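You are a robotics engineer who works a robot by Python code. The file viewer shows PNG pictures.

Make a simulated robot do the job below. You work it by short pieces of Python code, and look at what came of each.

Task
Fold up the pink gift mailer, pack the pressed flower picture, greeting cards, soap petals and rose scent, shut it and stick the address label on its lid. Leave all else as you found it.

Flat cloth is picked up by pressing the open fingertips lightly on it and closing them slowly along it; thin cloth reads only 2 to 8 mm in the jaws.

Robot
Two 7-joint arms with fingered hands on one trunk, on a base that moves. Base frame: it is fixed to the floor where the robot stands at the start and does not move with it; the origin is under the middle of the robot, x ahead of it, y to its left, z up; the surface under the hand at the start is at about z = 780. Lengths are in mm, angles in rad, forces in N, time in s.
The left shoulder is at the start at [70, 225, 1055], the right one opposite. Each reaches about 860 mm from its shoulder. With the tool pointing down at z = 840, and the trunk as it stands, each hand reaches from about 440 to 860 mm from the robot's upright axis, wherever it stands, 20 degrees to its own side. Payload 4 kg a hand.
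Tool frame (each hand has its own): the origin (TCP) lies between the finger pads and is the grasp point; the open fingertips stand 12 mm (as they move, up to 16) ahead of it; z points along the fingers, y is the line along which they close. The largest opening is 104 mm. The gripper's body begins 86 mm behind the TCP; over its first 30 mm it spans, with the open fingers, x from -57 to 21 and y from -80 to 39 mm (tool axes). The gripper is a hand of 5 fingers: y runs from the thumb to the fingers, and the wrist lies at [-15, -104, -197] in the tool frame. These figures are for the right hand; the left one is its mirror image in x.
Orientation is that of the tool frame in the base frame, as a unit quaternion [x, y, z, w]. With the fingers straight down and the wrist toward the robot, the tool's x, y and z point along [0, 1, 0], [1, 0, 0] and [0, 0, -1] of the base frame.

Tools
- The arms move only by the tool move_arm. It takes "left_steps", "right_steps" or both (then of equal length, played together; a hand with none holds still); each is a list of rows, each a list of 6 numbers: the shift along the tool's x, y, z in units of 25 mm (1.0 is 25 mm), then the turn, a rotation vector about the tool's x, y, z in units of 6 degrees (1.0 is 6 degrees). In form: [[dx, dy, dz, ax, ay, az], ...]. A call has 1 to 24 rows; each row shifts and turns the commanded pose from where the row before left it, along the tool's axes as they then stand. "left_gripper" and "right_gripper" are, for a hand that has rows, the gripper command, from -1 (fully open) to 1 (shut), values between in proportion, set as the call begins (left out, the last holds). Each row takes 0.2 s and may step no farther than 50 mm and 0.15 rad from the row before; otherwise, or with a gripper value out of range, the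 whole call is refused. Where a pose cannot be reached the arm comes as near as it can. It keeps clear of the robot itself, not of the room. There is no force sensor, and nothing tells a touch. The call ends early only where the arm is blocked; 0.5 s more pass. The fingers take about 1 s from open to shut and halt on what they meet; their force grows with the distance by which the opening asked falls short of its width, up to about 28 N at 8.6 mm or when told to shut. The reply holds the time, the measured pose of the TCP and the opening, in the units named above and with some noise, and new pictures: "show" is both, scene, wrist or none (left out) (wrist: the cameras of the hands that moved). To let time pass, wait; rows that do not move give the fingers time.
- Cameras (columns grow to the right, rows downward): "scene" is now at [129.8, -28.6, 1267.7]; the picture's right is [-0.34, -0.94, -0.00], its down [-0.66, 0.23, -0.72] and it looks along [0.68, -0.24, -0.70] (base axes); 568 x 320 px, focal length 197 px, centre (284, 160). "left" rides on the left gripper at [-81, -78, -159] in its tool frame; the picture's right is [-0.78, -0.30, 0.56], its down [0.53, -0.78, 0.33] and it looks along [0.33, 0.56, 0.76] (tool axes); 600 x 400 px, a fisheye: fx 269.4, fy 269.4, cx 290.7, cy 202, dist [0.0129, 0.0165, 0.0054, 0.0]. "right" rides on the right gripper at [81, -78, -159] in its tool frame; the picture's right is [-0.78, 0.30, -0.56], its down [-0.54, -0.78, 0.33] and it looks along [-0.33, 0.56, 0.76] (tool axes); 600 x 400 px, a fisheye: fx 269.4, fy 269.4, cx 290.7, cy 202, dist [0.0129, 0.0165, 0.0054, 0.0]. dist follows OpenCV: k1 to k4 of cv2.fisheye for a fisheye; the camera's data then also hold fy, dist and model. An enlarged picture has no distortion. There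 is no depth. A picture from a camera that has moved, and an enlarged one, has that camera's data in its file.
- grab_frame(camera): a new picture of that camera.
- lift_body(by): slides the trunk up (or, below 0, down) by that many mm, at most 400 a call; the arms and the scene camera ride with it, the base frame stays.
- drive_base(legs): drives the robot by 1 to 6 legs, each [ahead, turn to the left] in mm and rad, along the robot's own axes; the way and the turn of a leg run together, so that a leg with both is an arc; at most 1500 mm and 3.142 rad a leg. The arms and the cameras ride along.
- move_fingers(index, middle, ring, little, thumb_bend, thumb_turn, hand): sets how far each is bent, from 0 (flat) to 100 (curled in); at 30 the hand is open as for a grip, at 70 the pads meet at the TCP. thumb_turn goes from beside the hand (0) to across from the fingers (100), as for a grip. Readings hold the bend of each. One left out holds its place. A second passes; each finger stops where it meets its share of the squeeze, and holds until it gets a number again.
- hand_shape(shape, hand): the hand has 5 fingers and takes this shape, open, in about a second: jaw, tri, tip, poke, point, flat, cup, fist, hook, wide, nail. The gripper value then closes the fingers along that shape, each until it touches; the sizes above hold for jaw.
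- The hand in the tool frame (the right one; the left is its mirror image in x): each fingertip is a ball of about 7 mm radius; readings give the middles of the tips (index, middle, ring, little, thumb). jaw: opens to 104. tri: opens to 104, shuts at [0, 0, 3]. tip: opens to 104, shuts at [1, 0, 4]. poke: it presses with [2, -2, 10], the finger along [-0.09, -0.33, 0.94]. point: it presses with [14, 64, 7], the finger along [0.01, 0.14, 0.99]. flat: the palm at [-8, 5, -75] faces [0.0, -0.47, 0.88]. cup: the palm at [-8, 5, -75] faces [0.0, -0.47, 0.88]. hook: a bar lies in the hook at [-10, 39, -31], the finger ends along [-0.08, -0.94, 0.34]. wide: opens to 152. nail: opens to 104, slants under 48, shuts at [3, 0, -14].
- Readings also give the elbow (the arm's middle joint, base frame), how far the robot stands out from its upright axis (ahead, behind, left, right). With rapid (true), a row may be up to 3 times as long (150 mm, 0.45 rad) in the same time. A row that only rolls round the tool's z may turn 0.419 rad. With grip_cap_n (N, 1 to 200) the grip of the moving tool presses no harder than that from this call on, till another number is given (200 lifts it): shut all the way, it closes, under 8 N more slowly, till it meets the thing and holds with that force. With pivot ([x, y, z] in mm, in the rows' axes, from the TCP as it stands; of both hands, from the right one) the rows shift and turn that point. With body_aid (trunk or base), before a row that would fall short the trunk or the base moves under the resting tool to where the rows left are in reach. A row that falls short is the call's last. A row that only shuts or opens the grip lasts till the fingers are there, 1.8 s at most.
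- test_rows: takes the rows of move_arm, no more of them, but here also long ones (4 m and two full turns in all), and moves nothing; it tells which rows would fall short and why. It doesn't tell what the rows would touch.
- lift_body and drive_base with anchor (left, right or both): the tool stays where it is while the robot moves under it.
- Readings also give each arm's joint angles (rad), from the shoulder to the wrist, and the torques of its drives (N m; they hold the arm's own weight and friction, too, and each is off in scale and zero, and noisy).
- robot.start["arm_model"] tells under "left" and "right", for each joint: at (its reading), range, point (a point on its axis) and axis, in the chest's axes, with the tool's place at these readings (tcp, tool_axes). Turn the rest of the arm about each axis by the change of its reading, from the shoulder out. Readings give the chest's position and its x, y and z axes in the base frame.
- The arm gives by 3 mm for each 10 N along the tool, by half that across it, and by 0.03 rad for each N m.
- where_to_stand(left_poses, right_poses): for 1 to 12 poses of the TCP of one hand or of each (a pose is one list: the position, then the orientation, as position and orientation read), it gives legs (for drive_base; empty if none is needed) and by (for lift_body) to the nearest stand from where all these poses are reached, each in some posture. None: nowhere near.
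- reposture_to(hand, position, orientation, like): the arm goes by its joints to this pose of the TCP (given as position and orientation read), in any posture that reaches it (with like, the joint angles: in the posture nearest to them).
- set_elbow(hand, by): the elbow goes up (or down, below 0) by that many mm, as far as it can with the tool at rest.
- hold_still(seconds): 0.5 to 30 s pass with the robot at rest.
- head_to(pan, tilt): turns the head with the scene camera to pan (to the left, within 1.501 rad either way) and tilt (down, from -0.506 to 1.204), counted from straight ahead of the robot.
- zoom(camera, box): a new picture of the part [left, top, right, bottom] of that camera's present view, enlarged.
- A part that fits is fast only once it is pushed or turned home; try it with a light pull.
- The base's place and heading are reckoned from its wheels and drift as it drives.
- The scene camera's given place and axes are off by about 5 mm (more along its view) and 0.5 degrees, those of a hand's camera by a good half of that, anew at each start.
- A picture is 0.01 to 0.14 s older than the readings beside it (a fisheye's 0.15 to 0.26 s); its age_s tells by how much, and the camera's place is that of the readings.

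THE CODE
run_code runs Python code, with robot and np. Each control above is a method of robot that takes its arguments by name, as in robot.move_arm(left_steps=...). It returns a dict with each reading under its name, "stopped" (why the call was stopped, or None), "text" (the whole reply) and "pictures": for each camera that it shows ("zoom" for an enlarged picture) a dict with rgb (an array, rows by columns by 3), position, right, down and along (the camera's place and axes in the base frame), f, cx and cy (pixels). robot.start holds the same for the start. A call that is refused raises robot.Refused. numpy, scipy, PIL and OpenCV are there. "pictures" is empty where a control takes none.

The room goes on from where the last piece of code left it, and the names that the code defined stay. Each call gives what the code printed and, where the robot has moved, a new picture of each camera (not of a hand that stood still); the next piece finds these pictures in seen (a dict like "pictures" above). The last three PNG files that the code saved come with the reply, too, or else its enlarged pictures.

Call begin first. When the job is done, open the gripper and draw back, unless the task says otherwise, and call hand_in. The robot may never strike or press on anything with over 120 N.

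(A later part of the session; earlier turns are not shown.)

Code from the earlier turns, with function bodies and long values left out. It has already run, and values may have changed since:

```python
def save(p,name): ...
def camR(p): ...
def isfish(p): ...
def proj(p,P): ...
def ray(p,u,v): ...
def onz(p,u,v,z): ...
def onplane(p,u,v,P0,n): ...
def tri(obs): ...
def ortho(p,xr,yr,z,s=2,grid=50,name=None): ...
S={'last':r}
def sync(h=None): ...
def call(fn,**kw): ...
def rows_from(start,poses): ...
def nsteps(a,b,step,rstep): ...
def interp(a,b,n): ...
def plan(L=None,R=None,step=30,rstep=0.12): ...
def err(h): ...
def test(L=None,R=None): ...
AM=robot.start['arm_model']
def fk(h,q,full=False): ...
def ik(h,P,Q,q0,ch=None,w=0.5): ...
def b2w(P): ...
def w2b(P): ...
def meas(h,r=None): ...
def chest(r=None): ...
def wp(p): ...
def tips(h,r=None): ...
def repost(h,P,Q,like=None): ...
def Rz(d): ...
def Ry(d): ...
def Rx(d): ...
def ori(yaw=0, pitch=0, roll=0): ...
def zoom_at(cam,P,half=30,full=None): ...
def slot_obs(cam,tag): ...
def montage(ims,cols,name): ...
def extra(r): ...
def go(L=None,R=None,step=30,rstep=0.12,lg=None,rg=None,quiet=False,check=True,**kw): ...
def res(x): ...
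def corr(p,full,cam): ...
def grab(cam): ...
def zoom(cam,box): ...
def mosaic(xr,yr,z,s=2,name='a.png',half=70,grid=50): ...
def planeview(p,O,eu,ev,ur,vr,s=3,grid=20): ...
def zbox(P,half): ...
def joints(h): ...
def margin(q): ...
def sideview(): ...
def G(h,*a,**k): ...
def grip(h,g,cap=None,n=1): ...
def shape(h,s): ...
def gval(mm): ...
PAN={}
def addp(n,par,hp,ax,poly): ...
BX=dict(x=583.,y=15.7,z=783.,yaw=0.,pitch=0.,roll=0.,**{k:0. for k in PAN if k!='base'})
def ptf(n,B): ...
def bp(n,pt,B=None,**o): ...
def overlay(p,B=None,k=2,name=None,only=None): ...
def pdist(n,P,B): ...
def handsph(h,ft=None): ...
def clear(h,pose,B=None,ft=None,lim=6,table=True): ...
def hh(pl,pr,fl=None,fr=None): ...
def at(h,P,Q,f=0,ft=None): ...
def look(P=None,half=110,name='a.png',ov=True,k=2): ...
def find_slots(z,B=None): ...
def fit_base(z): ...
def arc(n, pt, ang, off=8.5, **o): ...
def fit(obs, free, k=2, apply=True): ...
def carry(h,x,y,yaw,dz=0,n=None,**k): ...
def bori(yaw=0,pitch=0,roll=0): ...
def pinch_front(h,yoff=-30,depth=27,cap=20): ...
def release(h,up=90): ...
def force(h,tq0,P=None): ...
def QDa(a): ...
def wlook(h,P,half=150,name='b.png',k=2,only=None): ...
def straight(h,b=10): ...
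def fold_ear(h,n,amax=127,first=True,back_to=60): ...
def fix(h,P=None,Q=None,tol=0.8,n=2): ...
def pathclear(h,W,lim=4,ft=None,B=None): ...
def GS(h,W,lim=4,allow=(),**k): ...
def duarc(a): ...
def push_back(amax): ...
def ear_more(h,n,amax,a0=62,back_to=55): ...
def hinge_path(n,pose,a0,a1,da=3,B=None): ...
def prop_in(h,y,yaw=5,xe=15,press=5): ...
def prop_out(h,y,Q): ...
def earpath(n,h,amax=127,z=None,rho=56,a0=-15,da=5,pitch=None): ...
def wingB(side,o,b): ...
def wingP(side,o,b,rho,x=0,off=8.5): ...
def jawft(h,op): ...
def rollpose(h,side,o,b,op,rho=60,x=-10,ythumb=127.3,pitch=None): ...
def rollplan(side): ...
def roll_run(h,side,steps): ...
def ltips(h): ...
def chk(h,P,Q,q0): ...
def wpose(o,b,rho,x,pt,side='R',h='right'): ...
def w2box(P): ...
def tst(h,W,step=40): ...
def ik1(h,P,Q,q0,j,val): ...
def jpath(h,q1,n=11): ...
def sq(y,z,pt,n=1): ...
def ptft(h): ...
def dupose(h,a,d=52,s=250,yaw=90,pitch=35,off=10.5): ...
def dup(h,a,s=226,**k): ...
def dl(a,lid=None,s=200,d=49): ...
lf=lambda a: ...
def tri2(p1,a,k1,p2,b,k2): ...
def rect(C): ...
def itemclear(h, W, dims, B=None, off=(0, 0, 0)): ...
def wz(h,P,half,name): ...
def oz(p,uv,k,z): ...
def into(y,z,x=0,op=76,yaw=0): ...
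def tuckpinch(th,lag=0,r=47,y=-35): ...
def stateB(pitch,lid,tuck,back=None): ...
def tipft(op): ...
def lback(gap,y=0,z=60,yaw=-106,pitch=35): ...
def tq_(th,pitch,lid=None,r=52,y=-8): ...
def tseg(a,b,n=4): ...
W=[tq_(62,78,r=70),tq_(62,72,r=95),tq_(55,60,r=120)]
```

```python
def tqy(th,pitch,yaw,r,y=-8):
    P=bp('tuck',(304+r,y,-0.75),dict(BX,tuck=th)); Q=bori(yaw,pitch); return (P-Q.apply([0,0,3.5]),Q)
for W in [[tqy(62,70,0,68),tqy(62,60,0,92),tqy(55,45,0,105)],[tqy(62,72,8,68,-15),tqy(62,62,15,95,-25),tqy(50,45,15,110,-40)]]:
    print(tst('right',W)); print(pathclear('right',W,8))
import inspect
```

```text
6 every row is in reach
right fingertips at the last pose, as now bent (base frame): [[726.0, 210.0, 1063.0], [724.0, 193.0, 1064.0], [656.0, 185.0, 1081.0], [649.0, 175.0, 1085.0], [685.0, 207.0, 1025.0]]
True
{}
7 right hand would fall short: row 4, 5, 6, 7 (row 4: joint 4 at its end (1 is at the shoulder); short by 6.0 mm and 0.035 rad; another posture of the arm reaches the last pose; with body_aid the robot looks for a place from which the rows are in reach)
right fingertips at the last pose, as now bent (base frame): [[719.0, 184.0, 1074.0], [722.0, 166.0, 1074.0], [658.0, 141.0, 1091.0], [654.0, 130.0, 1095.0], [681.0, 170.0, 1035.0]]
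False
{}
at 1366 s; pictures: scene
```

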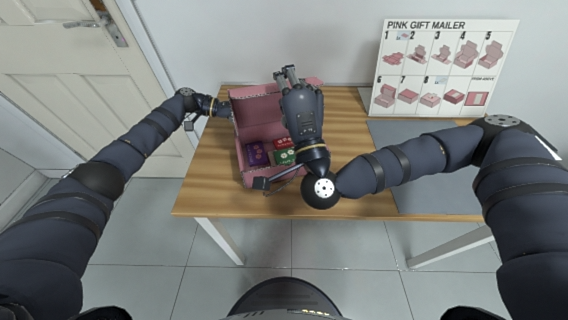

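```python
W=[tqy(62,70,0,68),tqy(62,60,0,92),tqy(55,45,0,105)]
GS('right',W,step=12,rstep=0.08)
W=[(np.array([560,-90,1090.]),ori(25,30))]
print(tst('right',W)); print(pathclear('right',W,8))
GS('right',W,step=20,rstep=0.1)
print(joints('right'))
z=look([BX['x']+20,BX['y']+5,900],150,'a.png')
z2=wlook('right',bp('lid',(230,0)),199,'b.png')
z3=wlook('left',bp('back',(136,0)),199,'c.png')
```

```text
right at [ 544.78    5.05 1047.2 ] err [-0.43  0.   -1.48] [ 0.39 -0.31 -0.25] open 39.1
3 every row is in reach
right fingertips at the last pose, as now bent (base frame): [[703.0, 121.0, 1097.0], [704.0, 103.0, 1098.0], [644.0, 86.0, 1131.0], [639.0, 75.0, 1136.0], [655.0, 111.0, 1071.0]]
True
{}
right at [ 561.05  -89.53 1086.  ] err [ 1.05  0.47 -4.  ] [ 0.15 -0.21 -0.17] open 39.1
[ 1.62  0.91 -1.    2.36  1.01 -1.36  1.04]
at 1370 s; pictures: scene, right, a.png, b.png, c.png
```

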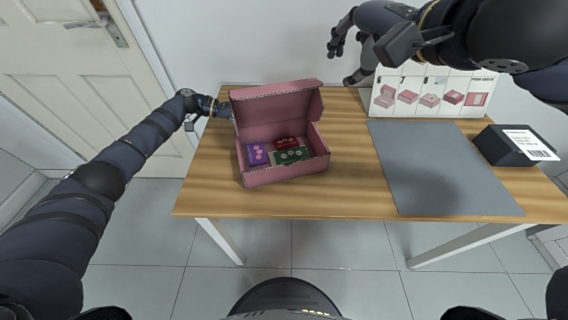

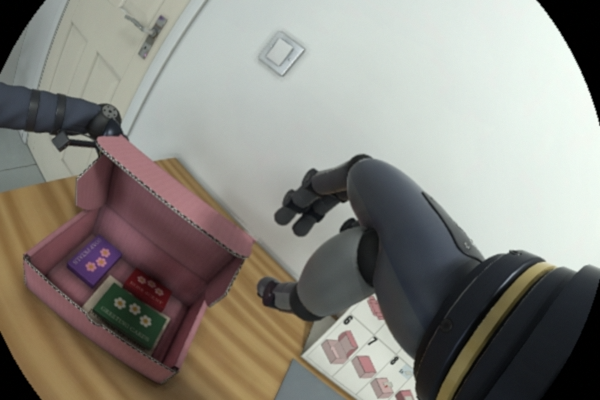

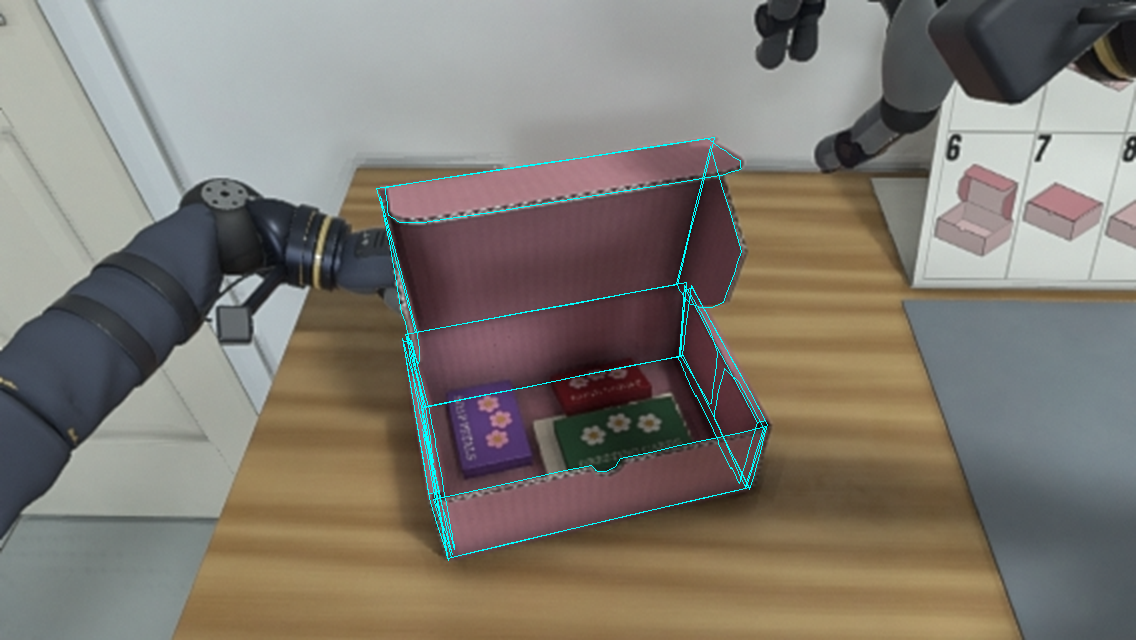

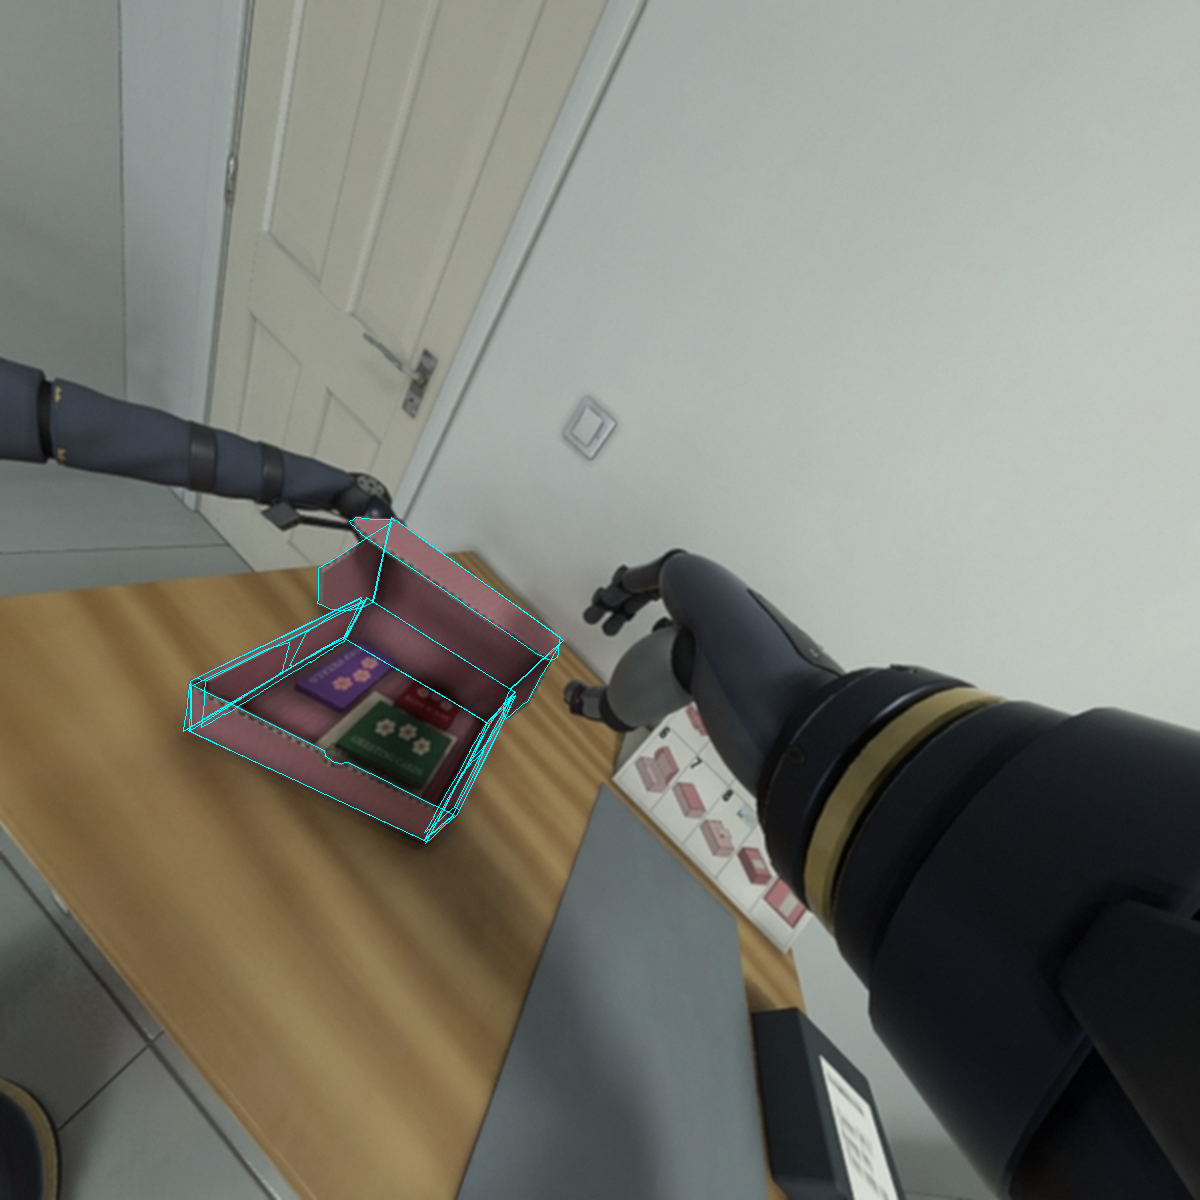

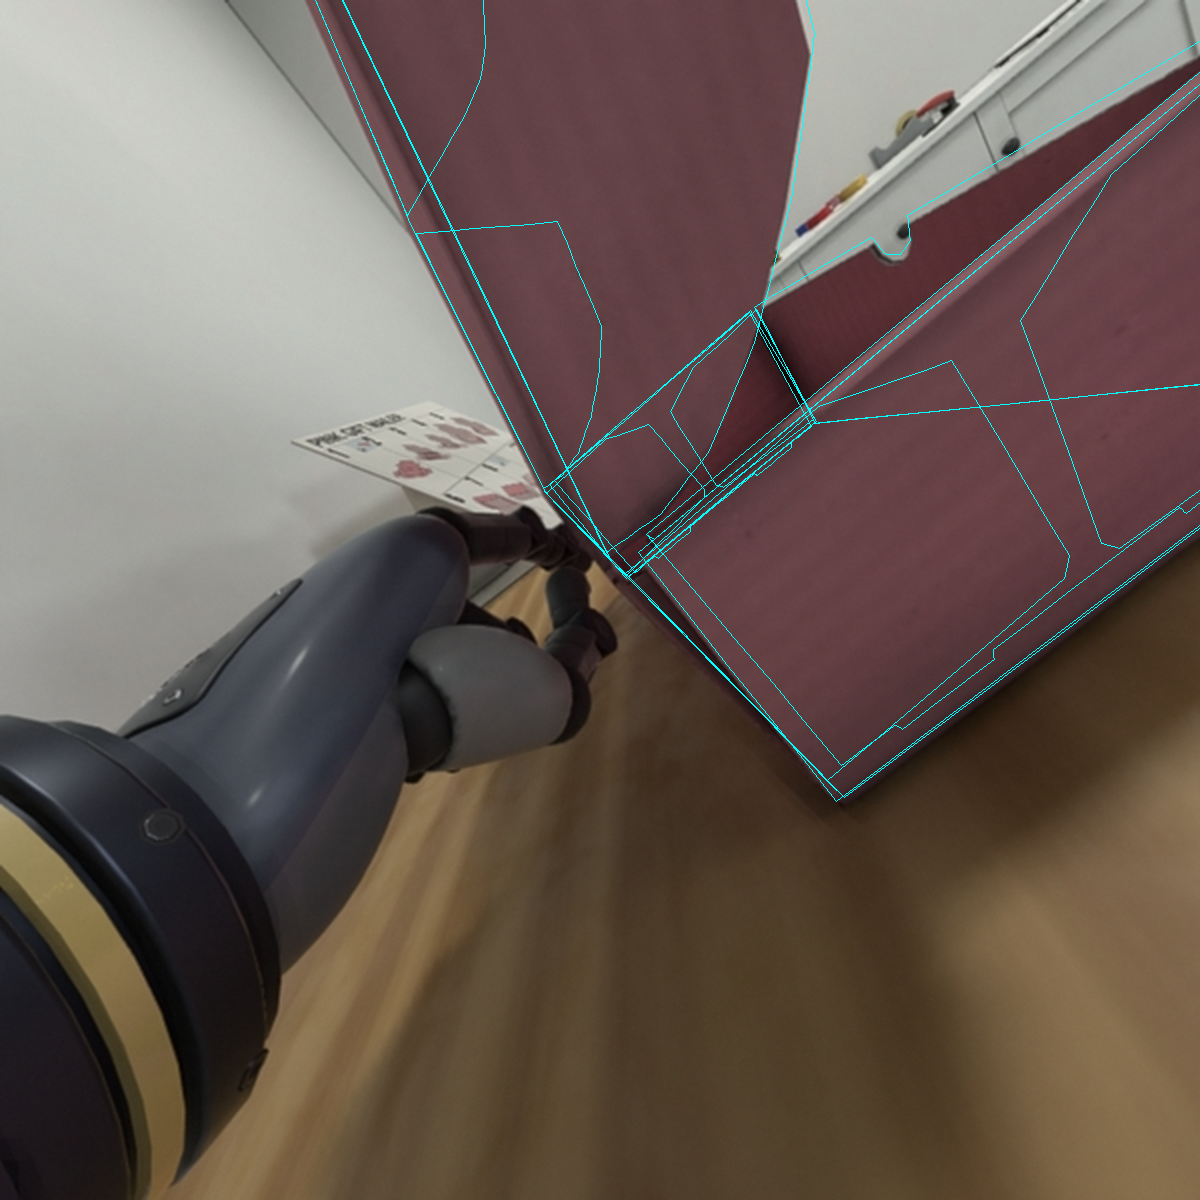

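```python
zs=wlook('right',bp('base',(20,60,15)),60,'a.png')
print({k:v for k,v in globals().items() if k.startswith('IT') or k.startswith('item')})
for psi in [45,40,35,32,30,28,26,24,22,20,15,10,5,0]:
    row=[]
    for th in [90,95,100,104,108]:
        B=dict(BX,lid=180-BX['back']-psi,tuck=th)
        tip=w2box(bp('tuck',(376,0,-1.5),B)); row.append((round(tip[0],1),round(tip[2],1)))
    print(psi,row)
print('front top inner',w2box(bp('front',(-154,30,0))),PAN['front'] if 'front' in PAN else None)
print(PAN['duL'])
```

```text
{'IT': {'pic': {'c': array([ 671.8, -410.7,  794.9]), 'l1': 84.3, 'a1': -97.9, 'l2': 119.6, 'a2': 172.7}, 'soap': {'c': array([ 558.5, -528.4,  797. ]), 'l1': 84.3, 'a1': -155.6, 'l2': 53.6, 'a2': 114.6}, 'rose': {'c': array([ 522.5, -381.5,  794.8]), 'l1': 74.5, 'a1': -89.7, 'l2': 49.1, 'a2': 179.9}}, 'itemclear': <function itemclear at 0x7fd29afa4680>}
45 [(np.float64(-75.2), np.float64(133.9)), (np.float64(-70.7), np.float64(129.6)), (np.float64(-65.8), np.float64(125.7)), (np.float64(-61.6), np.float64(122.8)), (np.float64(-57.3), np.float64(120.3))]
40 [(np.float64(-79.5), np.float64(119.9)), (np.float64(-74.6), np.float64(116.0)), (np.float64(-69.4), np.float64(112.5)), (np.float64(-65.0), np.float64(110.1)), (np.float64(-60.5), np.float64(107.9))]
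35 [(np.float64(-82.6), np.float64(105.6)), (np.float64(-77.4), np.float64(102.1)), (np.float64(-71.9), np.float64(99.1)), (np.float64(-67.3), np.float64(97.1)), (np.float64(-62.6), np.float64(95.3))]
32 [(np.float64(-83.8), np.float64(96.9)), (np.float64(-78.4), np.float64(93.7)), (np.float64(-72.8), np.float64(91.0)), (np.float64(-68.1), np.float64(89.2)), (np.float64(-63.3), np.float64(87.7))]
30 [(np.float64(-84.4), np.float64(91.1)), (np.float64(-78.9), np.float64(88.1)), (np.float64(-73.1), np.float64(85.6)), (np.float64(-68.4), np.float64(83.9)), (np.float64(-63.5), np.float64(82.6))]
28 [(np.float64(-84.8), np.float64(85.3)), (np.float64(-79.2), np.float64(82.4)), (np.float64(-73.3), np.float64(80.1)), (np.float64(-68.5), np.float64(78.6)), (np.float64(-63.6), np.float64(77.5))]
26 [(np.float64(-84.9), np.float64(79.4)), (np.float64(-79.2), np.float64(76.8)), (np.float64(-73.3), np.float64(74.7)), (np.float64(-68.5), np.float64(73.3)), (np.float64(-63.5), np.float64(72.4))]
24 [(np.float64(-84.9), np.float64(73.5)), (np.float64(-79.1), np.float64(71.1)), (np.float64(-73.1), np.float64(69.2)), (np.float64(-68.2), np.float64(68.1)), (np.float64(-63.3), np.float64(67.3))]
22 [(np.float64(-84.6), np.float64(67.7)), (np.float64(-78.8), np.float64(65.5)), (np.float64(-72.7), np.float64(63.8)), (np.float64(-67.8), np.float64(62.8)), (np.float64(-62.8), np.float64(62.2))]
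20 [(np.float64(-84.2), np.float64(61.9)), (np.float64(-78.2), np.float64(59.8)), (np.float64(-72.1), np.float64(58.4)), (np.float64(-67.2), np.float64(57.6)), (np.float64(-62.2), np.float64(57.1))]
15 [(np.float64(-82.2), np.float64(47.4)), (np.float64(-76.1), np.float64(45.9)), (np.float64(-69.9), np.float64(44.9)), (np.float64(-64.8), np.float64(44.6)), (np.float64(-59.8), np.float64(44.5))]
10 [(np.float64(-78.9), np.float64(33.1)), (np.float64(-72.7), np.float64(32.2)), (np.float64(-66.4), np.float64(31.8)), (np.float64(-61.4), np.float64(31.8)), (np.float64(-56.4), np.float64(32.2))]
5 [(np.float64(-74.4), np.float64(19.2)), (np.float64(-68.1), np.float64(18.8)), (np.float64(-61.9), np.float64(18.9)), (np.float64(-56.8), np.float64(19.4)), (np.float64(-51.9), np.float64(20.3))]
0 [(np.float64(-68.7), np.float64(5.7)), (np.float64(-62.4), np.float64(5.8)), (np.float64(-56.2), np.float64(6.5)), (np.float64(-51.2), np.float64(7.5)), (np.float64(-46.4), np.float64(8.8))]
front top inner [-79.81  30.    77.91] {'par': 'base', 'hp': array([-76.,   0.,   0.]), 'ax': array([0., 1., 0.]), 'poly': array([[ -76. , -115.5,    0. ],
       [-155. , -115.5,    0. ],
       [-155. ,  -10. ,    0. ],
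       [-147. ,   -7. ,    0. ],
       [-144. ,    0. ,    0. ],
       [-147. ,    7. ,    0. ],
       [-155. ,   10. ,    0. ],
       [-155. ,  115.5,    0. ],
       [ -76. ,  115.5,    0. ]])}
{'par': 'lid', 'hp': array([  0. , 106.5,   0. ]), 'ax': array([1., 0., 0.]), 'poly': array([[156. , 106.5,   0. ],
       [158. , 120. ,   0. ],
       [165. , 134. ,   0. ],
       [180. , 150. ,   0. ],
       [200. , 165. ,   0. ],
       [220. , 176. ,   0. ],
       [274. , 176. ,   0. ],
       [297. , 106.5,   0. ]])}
at 1370 s; pictures: a.png
```

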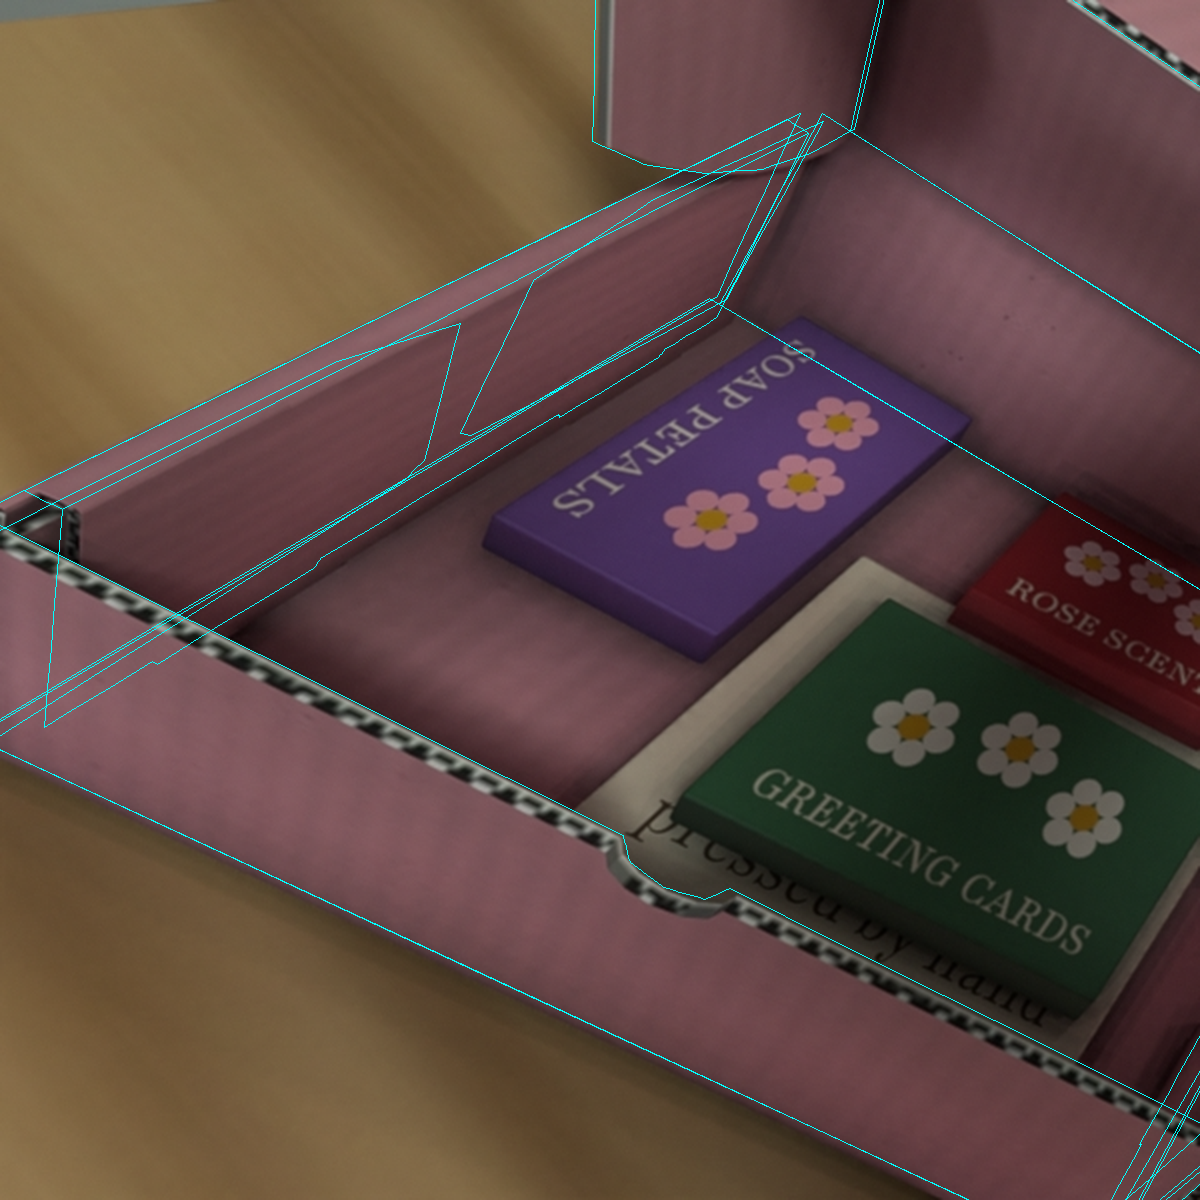

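```python
for uv in [(495,515),(803,317),(972,420),(712,637)]:
    print(w2box(oz(zs,uv,2,797)))
print(w2box(oz(zs,(483,545),2,783)))
PT_=ptft('right'); print(PT_)
def tf(psi,th,r,pitch,gap=0,y=0,yaw=0):
    B=dict(BX,lid=180-BX['back']-psi,tuck=th)
    return at('right',bp('tuck',(304+r,y,-(8.5+gap)),B),bori(yaw,pitch),ft=PT_)
def tB(psi,th): return dict(BX,lid=180-BX['back']-psi,tuck=th)
CP=[(77,63,38,15),(70,85,37,18),(60,92,35,25),(50,96,34,32),(40,100,33,38),(32,102,32,42),(27,102,31,45),(20,98,30,45),(15,94,30,45)]
for c in CP:
    p=tf(*c); print(c,p[0].round(),{k:v for k,v in clear('right',p,tB(c[0],c[1]),PT_,15).items()})
W=[tf(77,63,38,15,40),tf(77,63,38,15,10)]+[tf(*c) for c in CP]
tst('right',W)
```

```text
[-8.46 94.61 14.  ]
[75.78 94.17 14.  ]
[75.29 40.41 14.  ]
[-9.45 41.02 14.  ]
[-7.72 95.15  0.  ]
[[ 14.5  62.    0. ]
 [ -9.6  -6.7 -57. ]
 [-25.6 -10.2 -61.5]
 [-37.   -9.9 -66.7]
 [ 17.2  31.5 -27.6]]
(77, 63, 38, 15) [ 553.    0. 1008.] {'tuck:th': 9.4, 'tuck:f0': -0.5}
(70, 85, 37, 18) [534.  -5. 981.] {'tuck:f0': -0.5}
(60, 92, 35, 25) [517. -10. 953.] {'tuck:f0': -0.5}
(50, 96, 34, 32) [504. -14. 924.] {'tuck:f0': -0.5}
(40, 100, 33, 38) [496. -17. 895.] {'tuck:f0': -0.5}
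(32, 102, 32, 42) [492. -18. 872.] {'tuck:f0': -0.5}
(27, 102, 31, 45) [490. -18. 857.] {'tuck:f0': -0.5}
(20, 98, 30, 45) [485. -20. 841.] {'tuck:f0': -0.5}
(15, 94, 30, 45) [481. -21. 828.] {'front:f0': 7.0, 'tuck:f0': -0.5}
13 right hand would fall short: row 8, 9, 10, 11, 12, 13 (row 8: joint 4 at its end (1 is at the shoulder); short by 24.0 mm and 0.087 rad; another posture of the arm reaches the last pose; with body_aid the robot looks for a place from which the rows are in reach)
right fingertips at the last pose, as now bent (base frame): [[658.0, 214.0, 842.0], [656.0, 196.0, 843.0], [588.0, 188.0, 859.0], [581.0, 178.0, 863.0], [618.0, 210.0, 804.0]]
at 1370 s; pictures: scene
```

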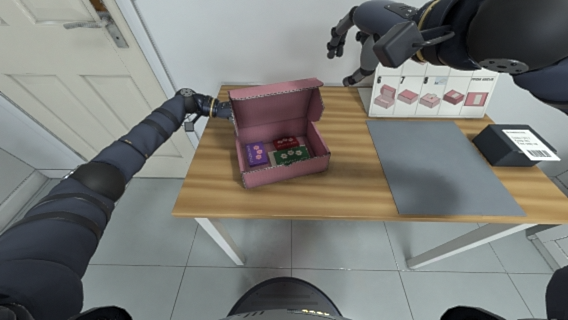

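```python
c_,A_=chest(); print(c_, AM['right']['range'])
for yaw in [0,-15,-30]:
  for pm in [45,35]:
    CP2=[(a,b,c,min(d,pm)) for a,b,c,d in CP]
    W=[tf(77,63,38,15,40,yaw=yaw),tf(77,63,38,15,10,yaw=yaw)]+[tf(*c,yaw=yaw) for c in CP2]
    q=joints('right'); out=[]
    for p in W:
        q,e=ik('right',p[0],p[1],q); out.append((round(q[3],2),round(e)))
    print(yaw,pm,[(float(a),b) for a,b in out]); tst('right',W)
```

```text
[  84.64    1.76 1057.4 ] [[-1.15192, 2.96706], [-0.40143, 2.56563], [-2.56563, 2.56563], [0.03491, 2.51327], [-2.86234, 2.86234], [-2.00713, 2.00713], [-3.00197, 3.00197]]
0 45 [(2.13, 0), (2.2, 0), (2.22, 0), (2.35, 0), (2.49, 0), (2.51, 18), (2.51, 25), (2.51, 18), (2.51, 9), (2.51, 7), (2.5, 0)]
13 right hand would fall short: row 8, 9, 10, 11, 12, 13 (row 8: joint 4 at its end (1 is at the shoulder); short by 24.0 mm and 0.087 rad; another posture of the arm reaches the last pose; with body_aid the robot looks for a place from which the rows are in reach)
right fingertips at the last pose, as now bent (base frame): [[658.0, 214.0, 842.0], [656.0, 196.0, 843.0], [588.0, 188.0, 859.0], [581.0, 178.0, 863.0], [618.0, 210.0, 804.0]]
0 35 [(2.13, 0), (2.2, 0), (2.22, 0), (2.35, 0), (2.49, 0), (2.51, 18), (2.51, 26), (2.51, 26), (2.51, 25), (2.51, 21), (2.51, 18)]
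13 right hand would fall short: row 8, 9, 10, 11, 12, 13 (row 8: joint 4 at its end (1 is at the shoulder); short by 24.0 mm and 0.087 rad; the last pose is in reach with the trunk moved by 50.0 mm; with body_aid the robot looks for a place from which the rows are in reach)
right fingertips at the last pose, as now bent (base frame): [[653.0, 214.0, 846.0], [652.0, 196.0, 847.0], [588.0, 188.0, 875.0], [581.0, 178.0, 879.0], [607.0, 211.0, 815.0]]
-15 45 [(2.06, 0), (2.13, 0), (2.15, 0), (2.27, 0), (2.4, 0), (2.47, 0), (2.49, 0), (2.46, 0), (2.43, 0), (2.41, 5), (2.4, 9)]
14 right hand would fall short: row 12, 13, 14 (row 12: the arm would meet the robot's body; short by 5.0 mm and 0.017 rad; the last pose is in reach with the trunk moved by 50.0 mm; with body_aid the robot looks for a place from which the rows are in reach)
right fingertips at the last pose, as now bent (base frame): [[658.0, 219.0, 842.0], [651.0, 203.0, 843.0], [584.0, 213.0, 859.0], [574.0, 205.0, 863.0], [618.0, 226.0, 804.0]]
-15 35 [(2.06, 0), (2.13, 0), (2.15, 0), (2.27, 0), (2.4, 0), (2.47, 0), (2.49, 0), (2.49, 0), (2.49, 0), (2.48, 0), (2.47, 0)]
14 every row is in reach
right fingertips at the last pose, as now bent (base frame): [[654.0, 221.0, 846.0], [647.0, 204.0, 847.0], [584.0, 213.0, 875.0], [574.0, 205.0, 879.0], [608.0, 230.0, 815.0]]
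-30 45 [(1.93, 0), (1.99, 0), (2.01, 0), (2.12, 0), (2.23, 0), (2.29, 0), (2.29, 0), (2.27, 0), (2.27, 9), (2.26, 15), (2.26, 19)]
16 right hand would fall short: row 13, 14, 15, 16 (row 13: the arm would meet the robot's body; short by 9.0 mm and 0.017 rad; the last pose is in reach with the trunk moved by 50.0 mm; with body_aid the robot looks for a place from which the rows are in reach)
right fingertips at the last pose, as now bent (base frame): [[659.0, 225.0, 842.0], [649.0, 210.0, 842.0], [586.0, 238.0, 859.0], [575.0, 233.0, 863.0], [623.0, 242.0, 804.0]]
-30 35 [(1.93, 0), (1.99, 0), (2.01, 0), (2.12, 0), (2.23, 0), (2.29, 0), (2.3, 0), (2.3, 0), (2.3, 0), (2.29, 0), (2.28, 0)]
16 every row is in reach
right fingertips at the last pose, as now bent (base frame): [[656.0, 228.0, 846.0], [645.0, 213.0, 847.0], [586.0, 238.0, 875.0], [575.0, 233.0, 879.0], [614.0, 249.0, 815.0]]
at 1370 s; pictures: scene
```

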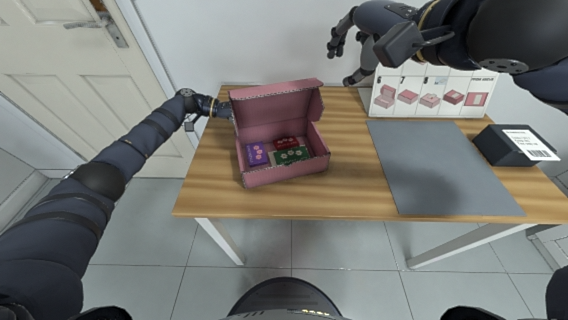

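```python
shape('right','point'); sync('right'); print(S['last']['right_fingertips'])
YW=-22
CP=[(77,63,38,15),(70,85,37,18),(60,92,35,24),(50,96,34,28),(40,100,33,32),(32,102,32,35),(27,102,31,35),(20,98,30,35),(15,94,30,35)]
for c in CP:
    p=tf(*c,yaw=YW); print(c,p[0].round(),clear('right',p,tB(c[0],c[1]),PT_,15))
W=[tf(77,63,38,15,50,yaw=YW),tf(77,63,38,15,10,yaw=YW)]
print(tst('right',W+[tf(*c,yaw=YW) for c in CP]))
GS('right',W[:1],step=20,rstep=0.1); sync('right')
GS('right',W[1:],step=10); fix('right')
z=look([BX['x']+20,BX['y']+5,930],150,'a.png')
z2=wlook('right',bp('tuck',(340,0)),199,'b.png')
```

```text
[[13.3, 65.0, -2.8], [-9.9, -7.7, -54.6], [-24.9, -10.2, -59.6], [-37.9, -9.7, -61.7], [19.1, 32.5, -25.9]]
(77, 63, 38, 15) [ 545.   23. 1008.] {'tuck:th': 9.4, 'tuck:f0': -0.5}
(70, 85, 37, 18) [526.  17. 981.] {'tuck:f0': -0.5}
(60, 92, 35, 24) [509.  11. 954.] {'tuck:f0': -0.5}
(50, 96, 34, 28) [495.   6. 928.] {'tuck:f0': -0.5}
(40, 100, 33, 32) [485.   2. 900.] {'tuck:f0': -0.5}
(32, 102, 32, 35) [480.  -0. 877.] {'tuck:f0': -0.5}
(27, 102, 31, 35) [476.  -2. 865.] {'tuck:f0': -0.5}
(20, 98, 30, 35) [471.  -3. 849.] {'tuck:f0': -0.5}
(15, 94, 30, 35) [467.  -4. 836.] {'front:f0': 7.0, 'tuck:f0': -0.5}
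15 every row is in reach
right fingertips at the last pose, as now bent (base frame): [[679.0, 215.0, 877.0], [588.0, 238.0, 879.0], [576.0, 227.0, 882.0], [568.0, 218.0, 884.0], [644.0, 240.0, 879.0]]
True
right at [ 555.87   27.3  1059.9 ] err [-0.59  1.14  3.13] [-0.02  0.21  0.35] open 0.1
right at [ 549.38   23.42 1015.7 ] err [ 2.2   0.04 -2.26] [ 0.02  0.38 -0.12] open 0.1
at 1377 s; pictures: scene, right, a.png, b.png
```

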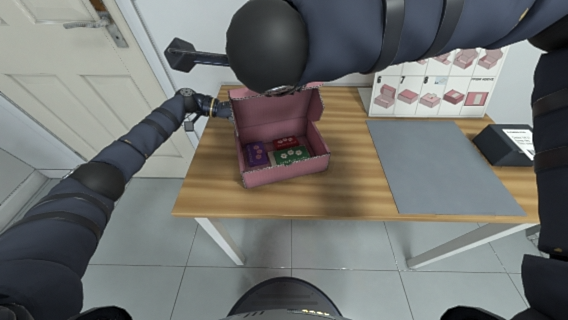

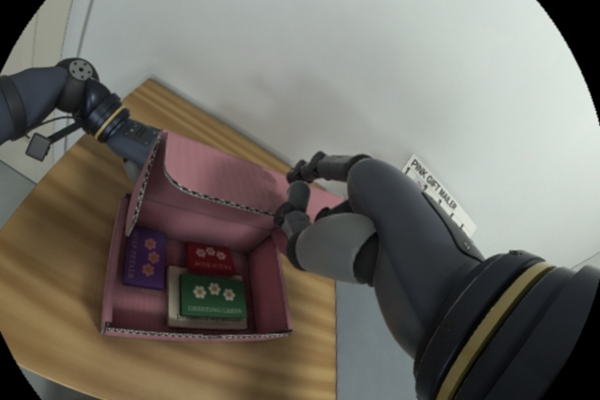

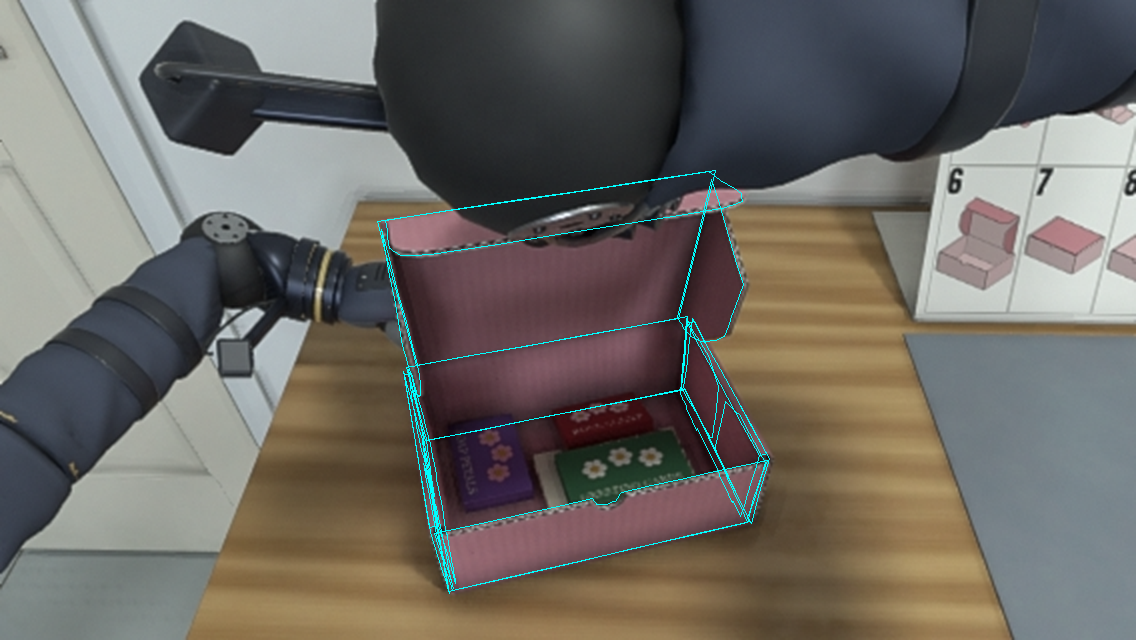

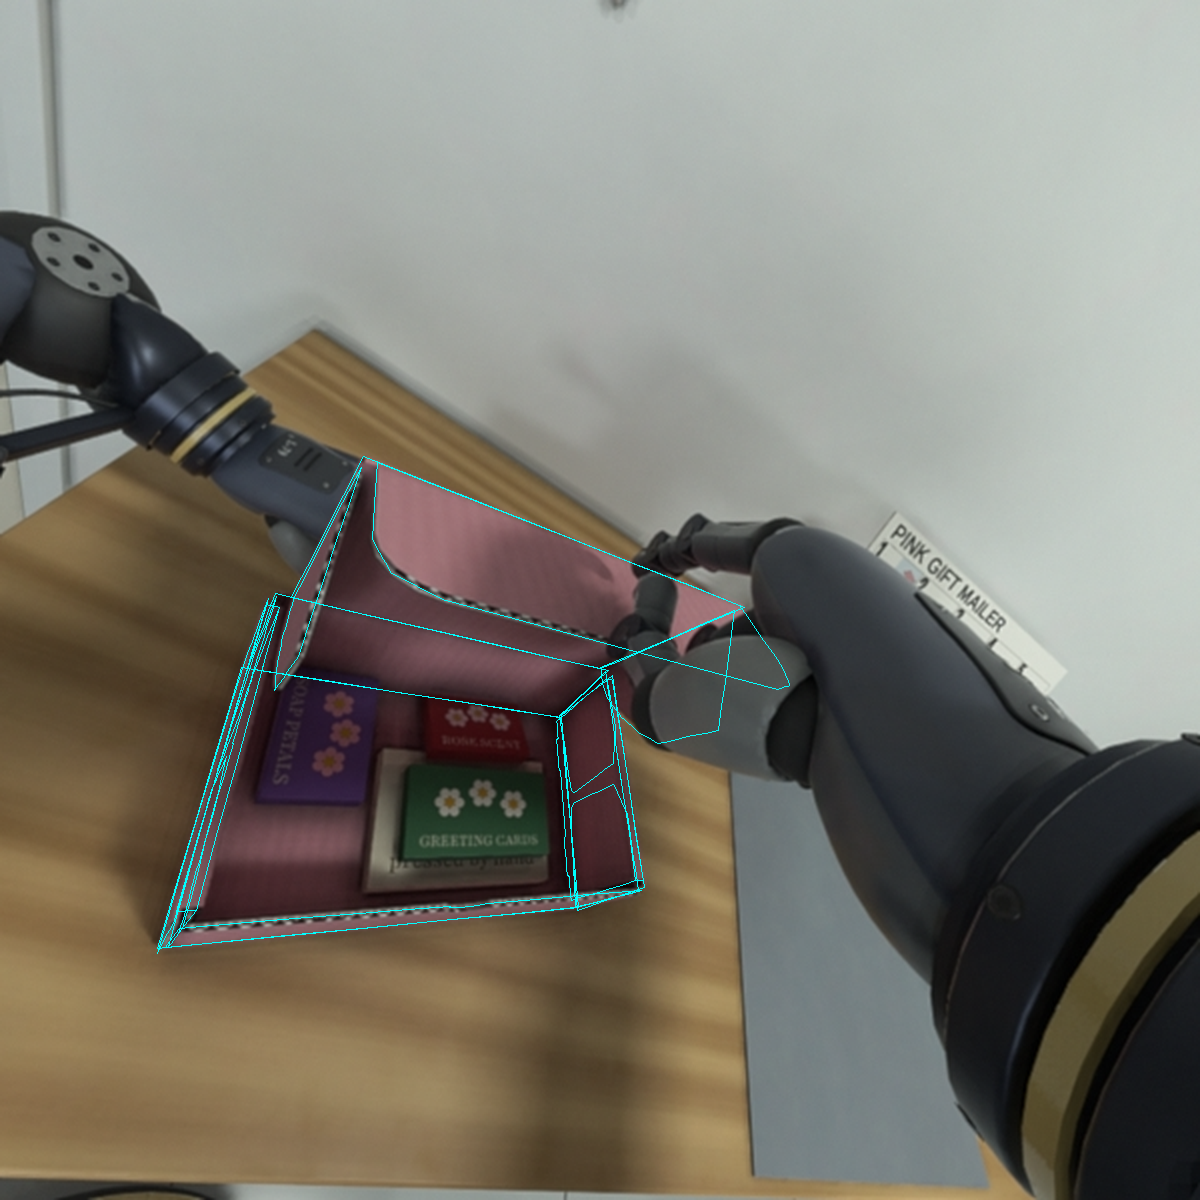

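```python
print(S['last']['right_fingertips'],S['last']['right_bend'])
PT_=np.array(S['last']['right_fingertips'],float)
def cseg(a,b,n=4):
    a=np.array(a,float); b=np.array(b,float)
    return [tf(*(a+(b-a)*s),yaw=YW) for s in np.linspace(0,1,n+1)[1:]]
def setB(c): BX.update(lid=180-BX['back']-c[0],tuck=c[1])
G('right',[tf(*CP[0],yaw=YW)]+cseg(CP[0],(76,76,38,16),3)+cseg((76,76,38,16),CP[1],3)+cseg(CP[1],CP[2],4),step=8,rstep=0.06)
setB(CP[2])
z=look([BX['x']+20,BX['y']+5,900],150,'a.png')
z2=wlook('right',bp('tuck',(340,0)),199,'b.png')
z3=wlook('left',bp('base',(0,100,78)),199,'c.png')
```

```text
[[14.2, 63.1, 0.3], [-10.7, -6.8, -58.7], [-24.4, -10.6, -63.1], [-36.3, -10.3, -66.9], [18.4, 30.5, -26.5]] [29.0, 100.0, 100.0, 100.0, 98.0, 87.0]
right at [506.63  11.01 954.3 ] err [-1.46 -0.1   0.42] [ 0.32 -0.59 -0.08] open 96.0
at 1380 s; pictures: scene, right, a.png, b.png, c.png
```

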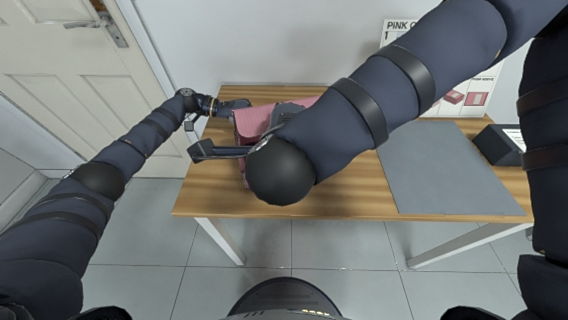

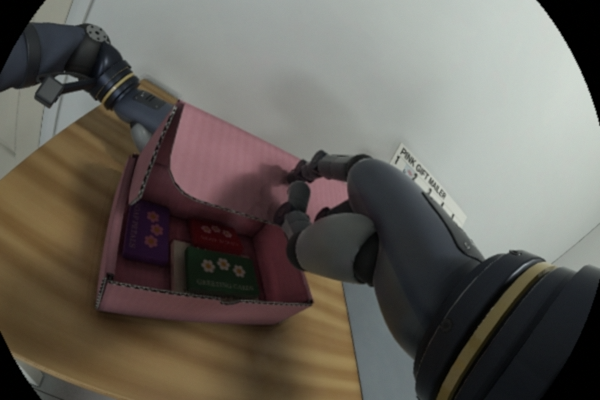

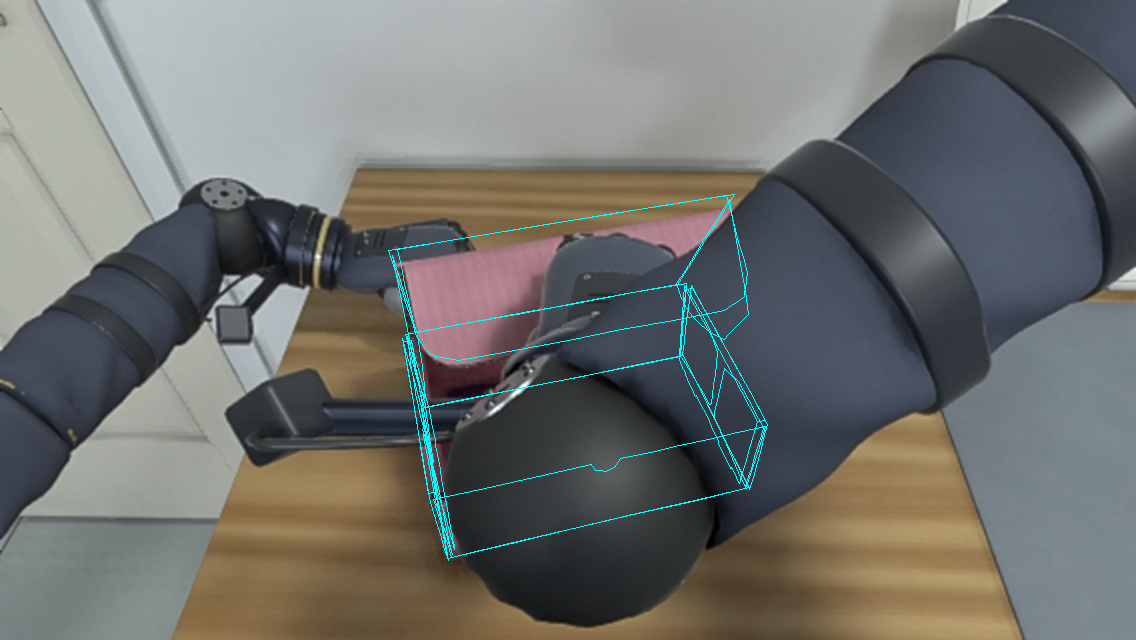

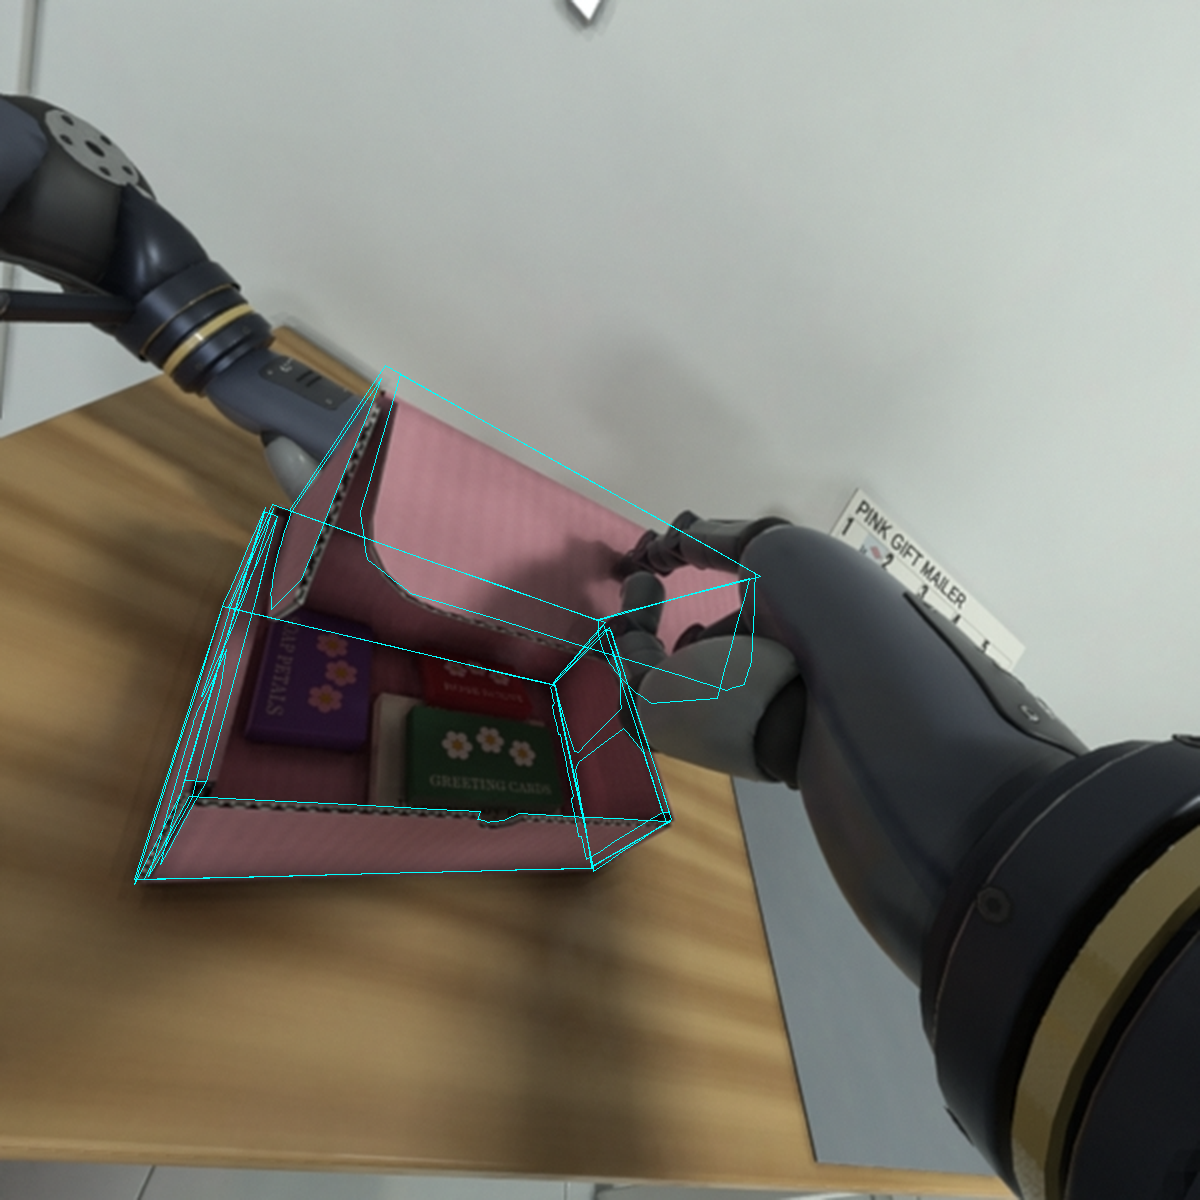

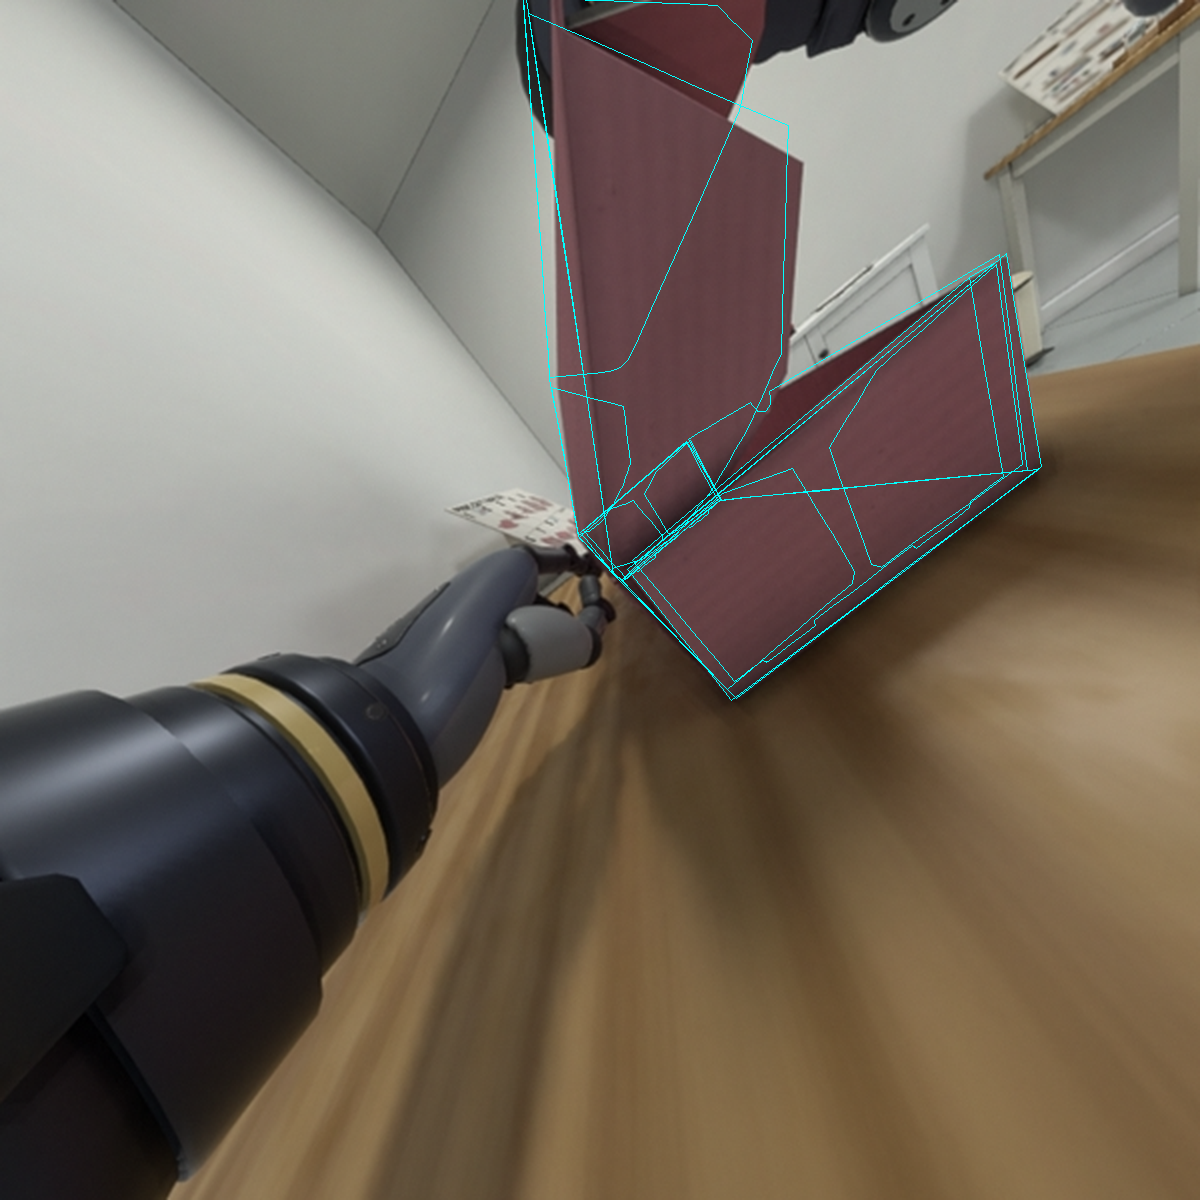

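```python
print(PAN['tuck']['poly'])
fit([(z2,'tuck',(306,102.5),(398,402)),(z3,'duL',(274,176),(804,162)),(z3,'duL',(220,176),(788,372)),(z,'lid',(304,107.5),(398,265)),(z2,'tuck',(376,70),(450,612)),(z,'tuck',(376,75),(468,364))],['lid','tuck','duL'])
def fpos():
    R,t=ptf('tuck',BX); p=meas('right'); f=p[0]+p[1].apply(np.array(S['last']['right_fingertips'][0])); l=R.T@(f-t); l[0]-=304
    return l.round(1), 'psi',round(180-BX['back']-BX['lid'],1),'th',BX['tuck']
print(fpos())
overlay(z2,k=2,name='b.png'); overlay(z3,k=2,name='c.png')
```

```text
[[ 304.  -102.5    0. ]
 [ 356.  -102.5    0. ]
 [ 370.   -97.     0. ]
 [ 376.   -82.     0. ]
 [ 376.    82.     0. ]
 [ 370.    97.     0. ]
 [ 356.   102.5    0. ]
 [ 304.   102.5    0. ]]
{'lid': 38.3, 'tuck': 79.3, 'duL': 91.0} res [-4. -2. -3. -4. -4. -2. -6. -0.  7.  9.  5.  2.]
(array([29.7, -0.6, -6.5]), 'psi', 56.7, 'th', 79.3)
at 1380 s; pictures: b.png, c.png
```

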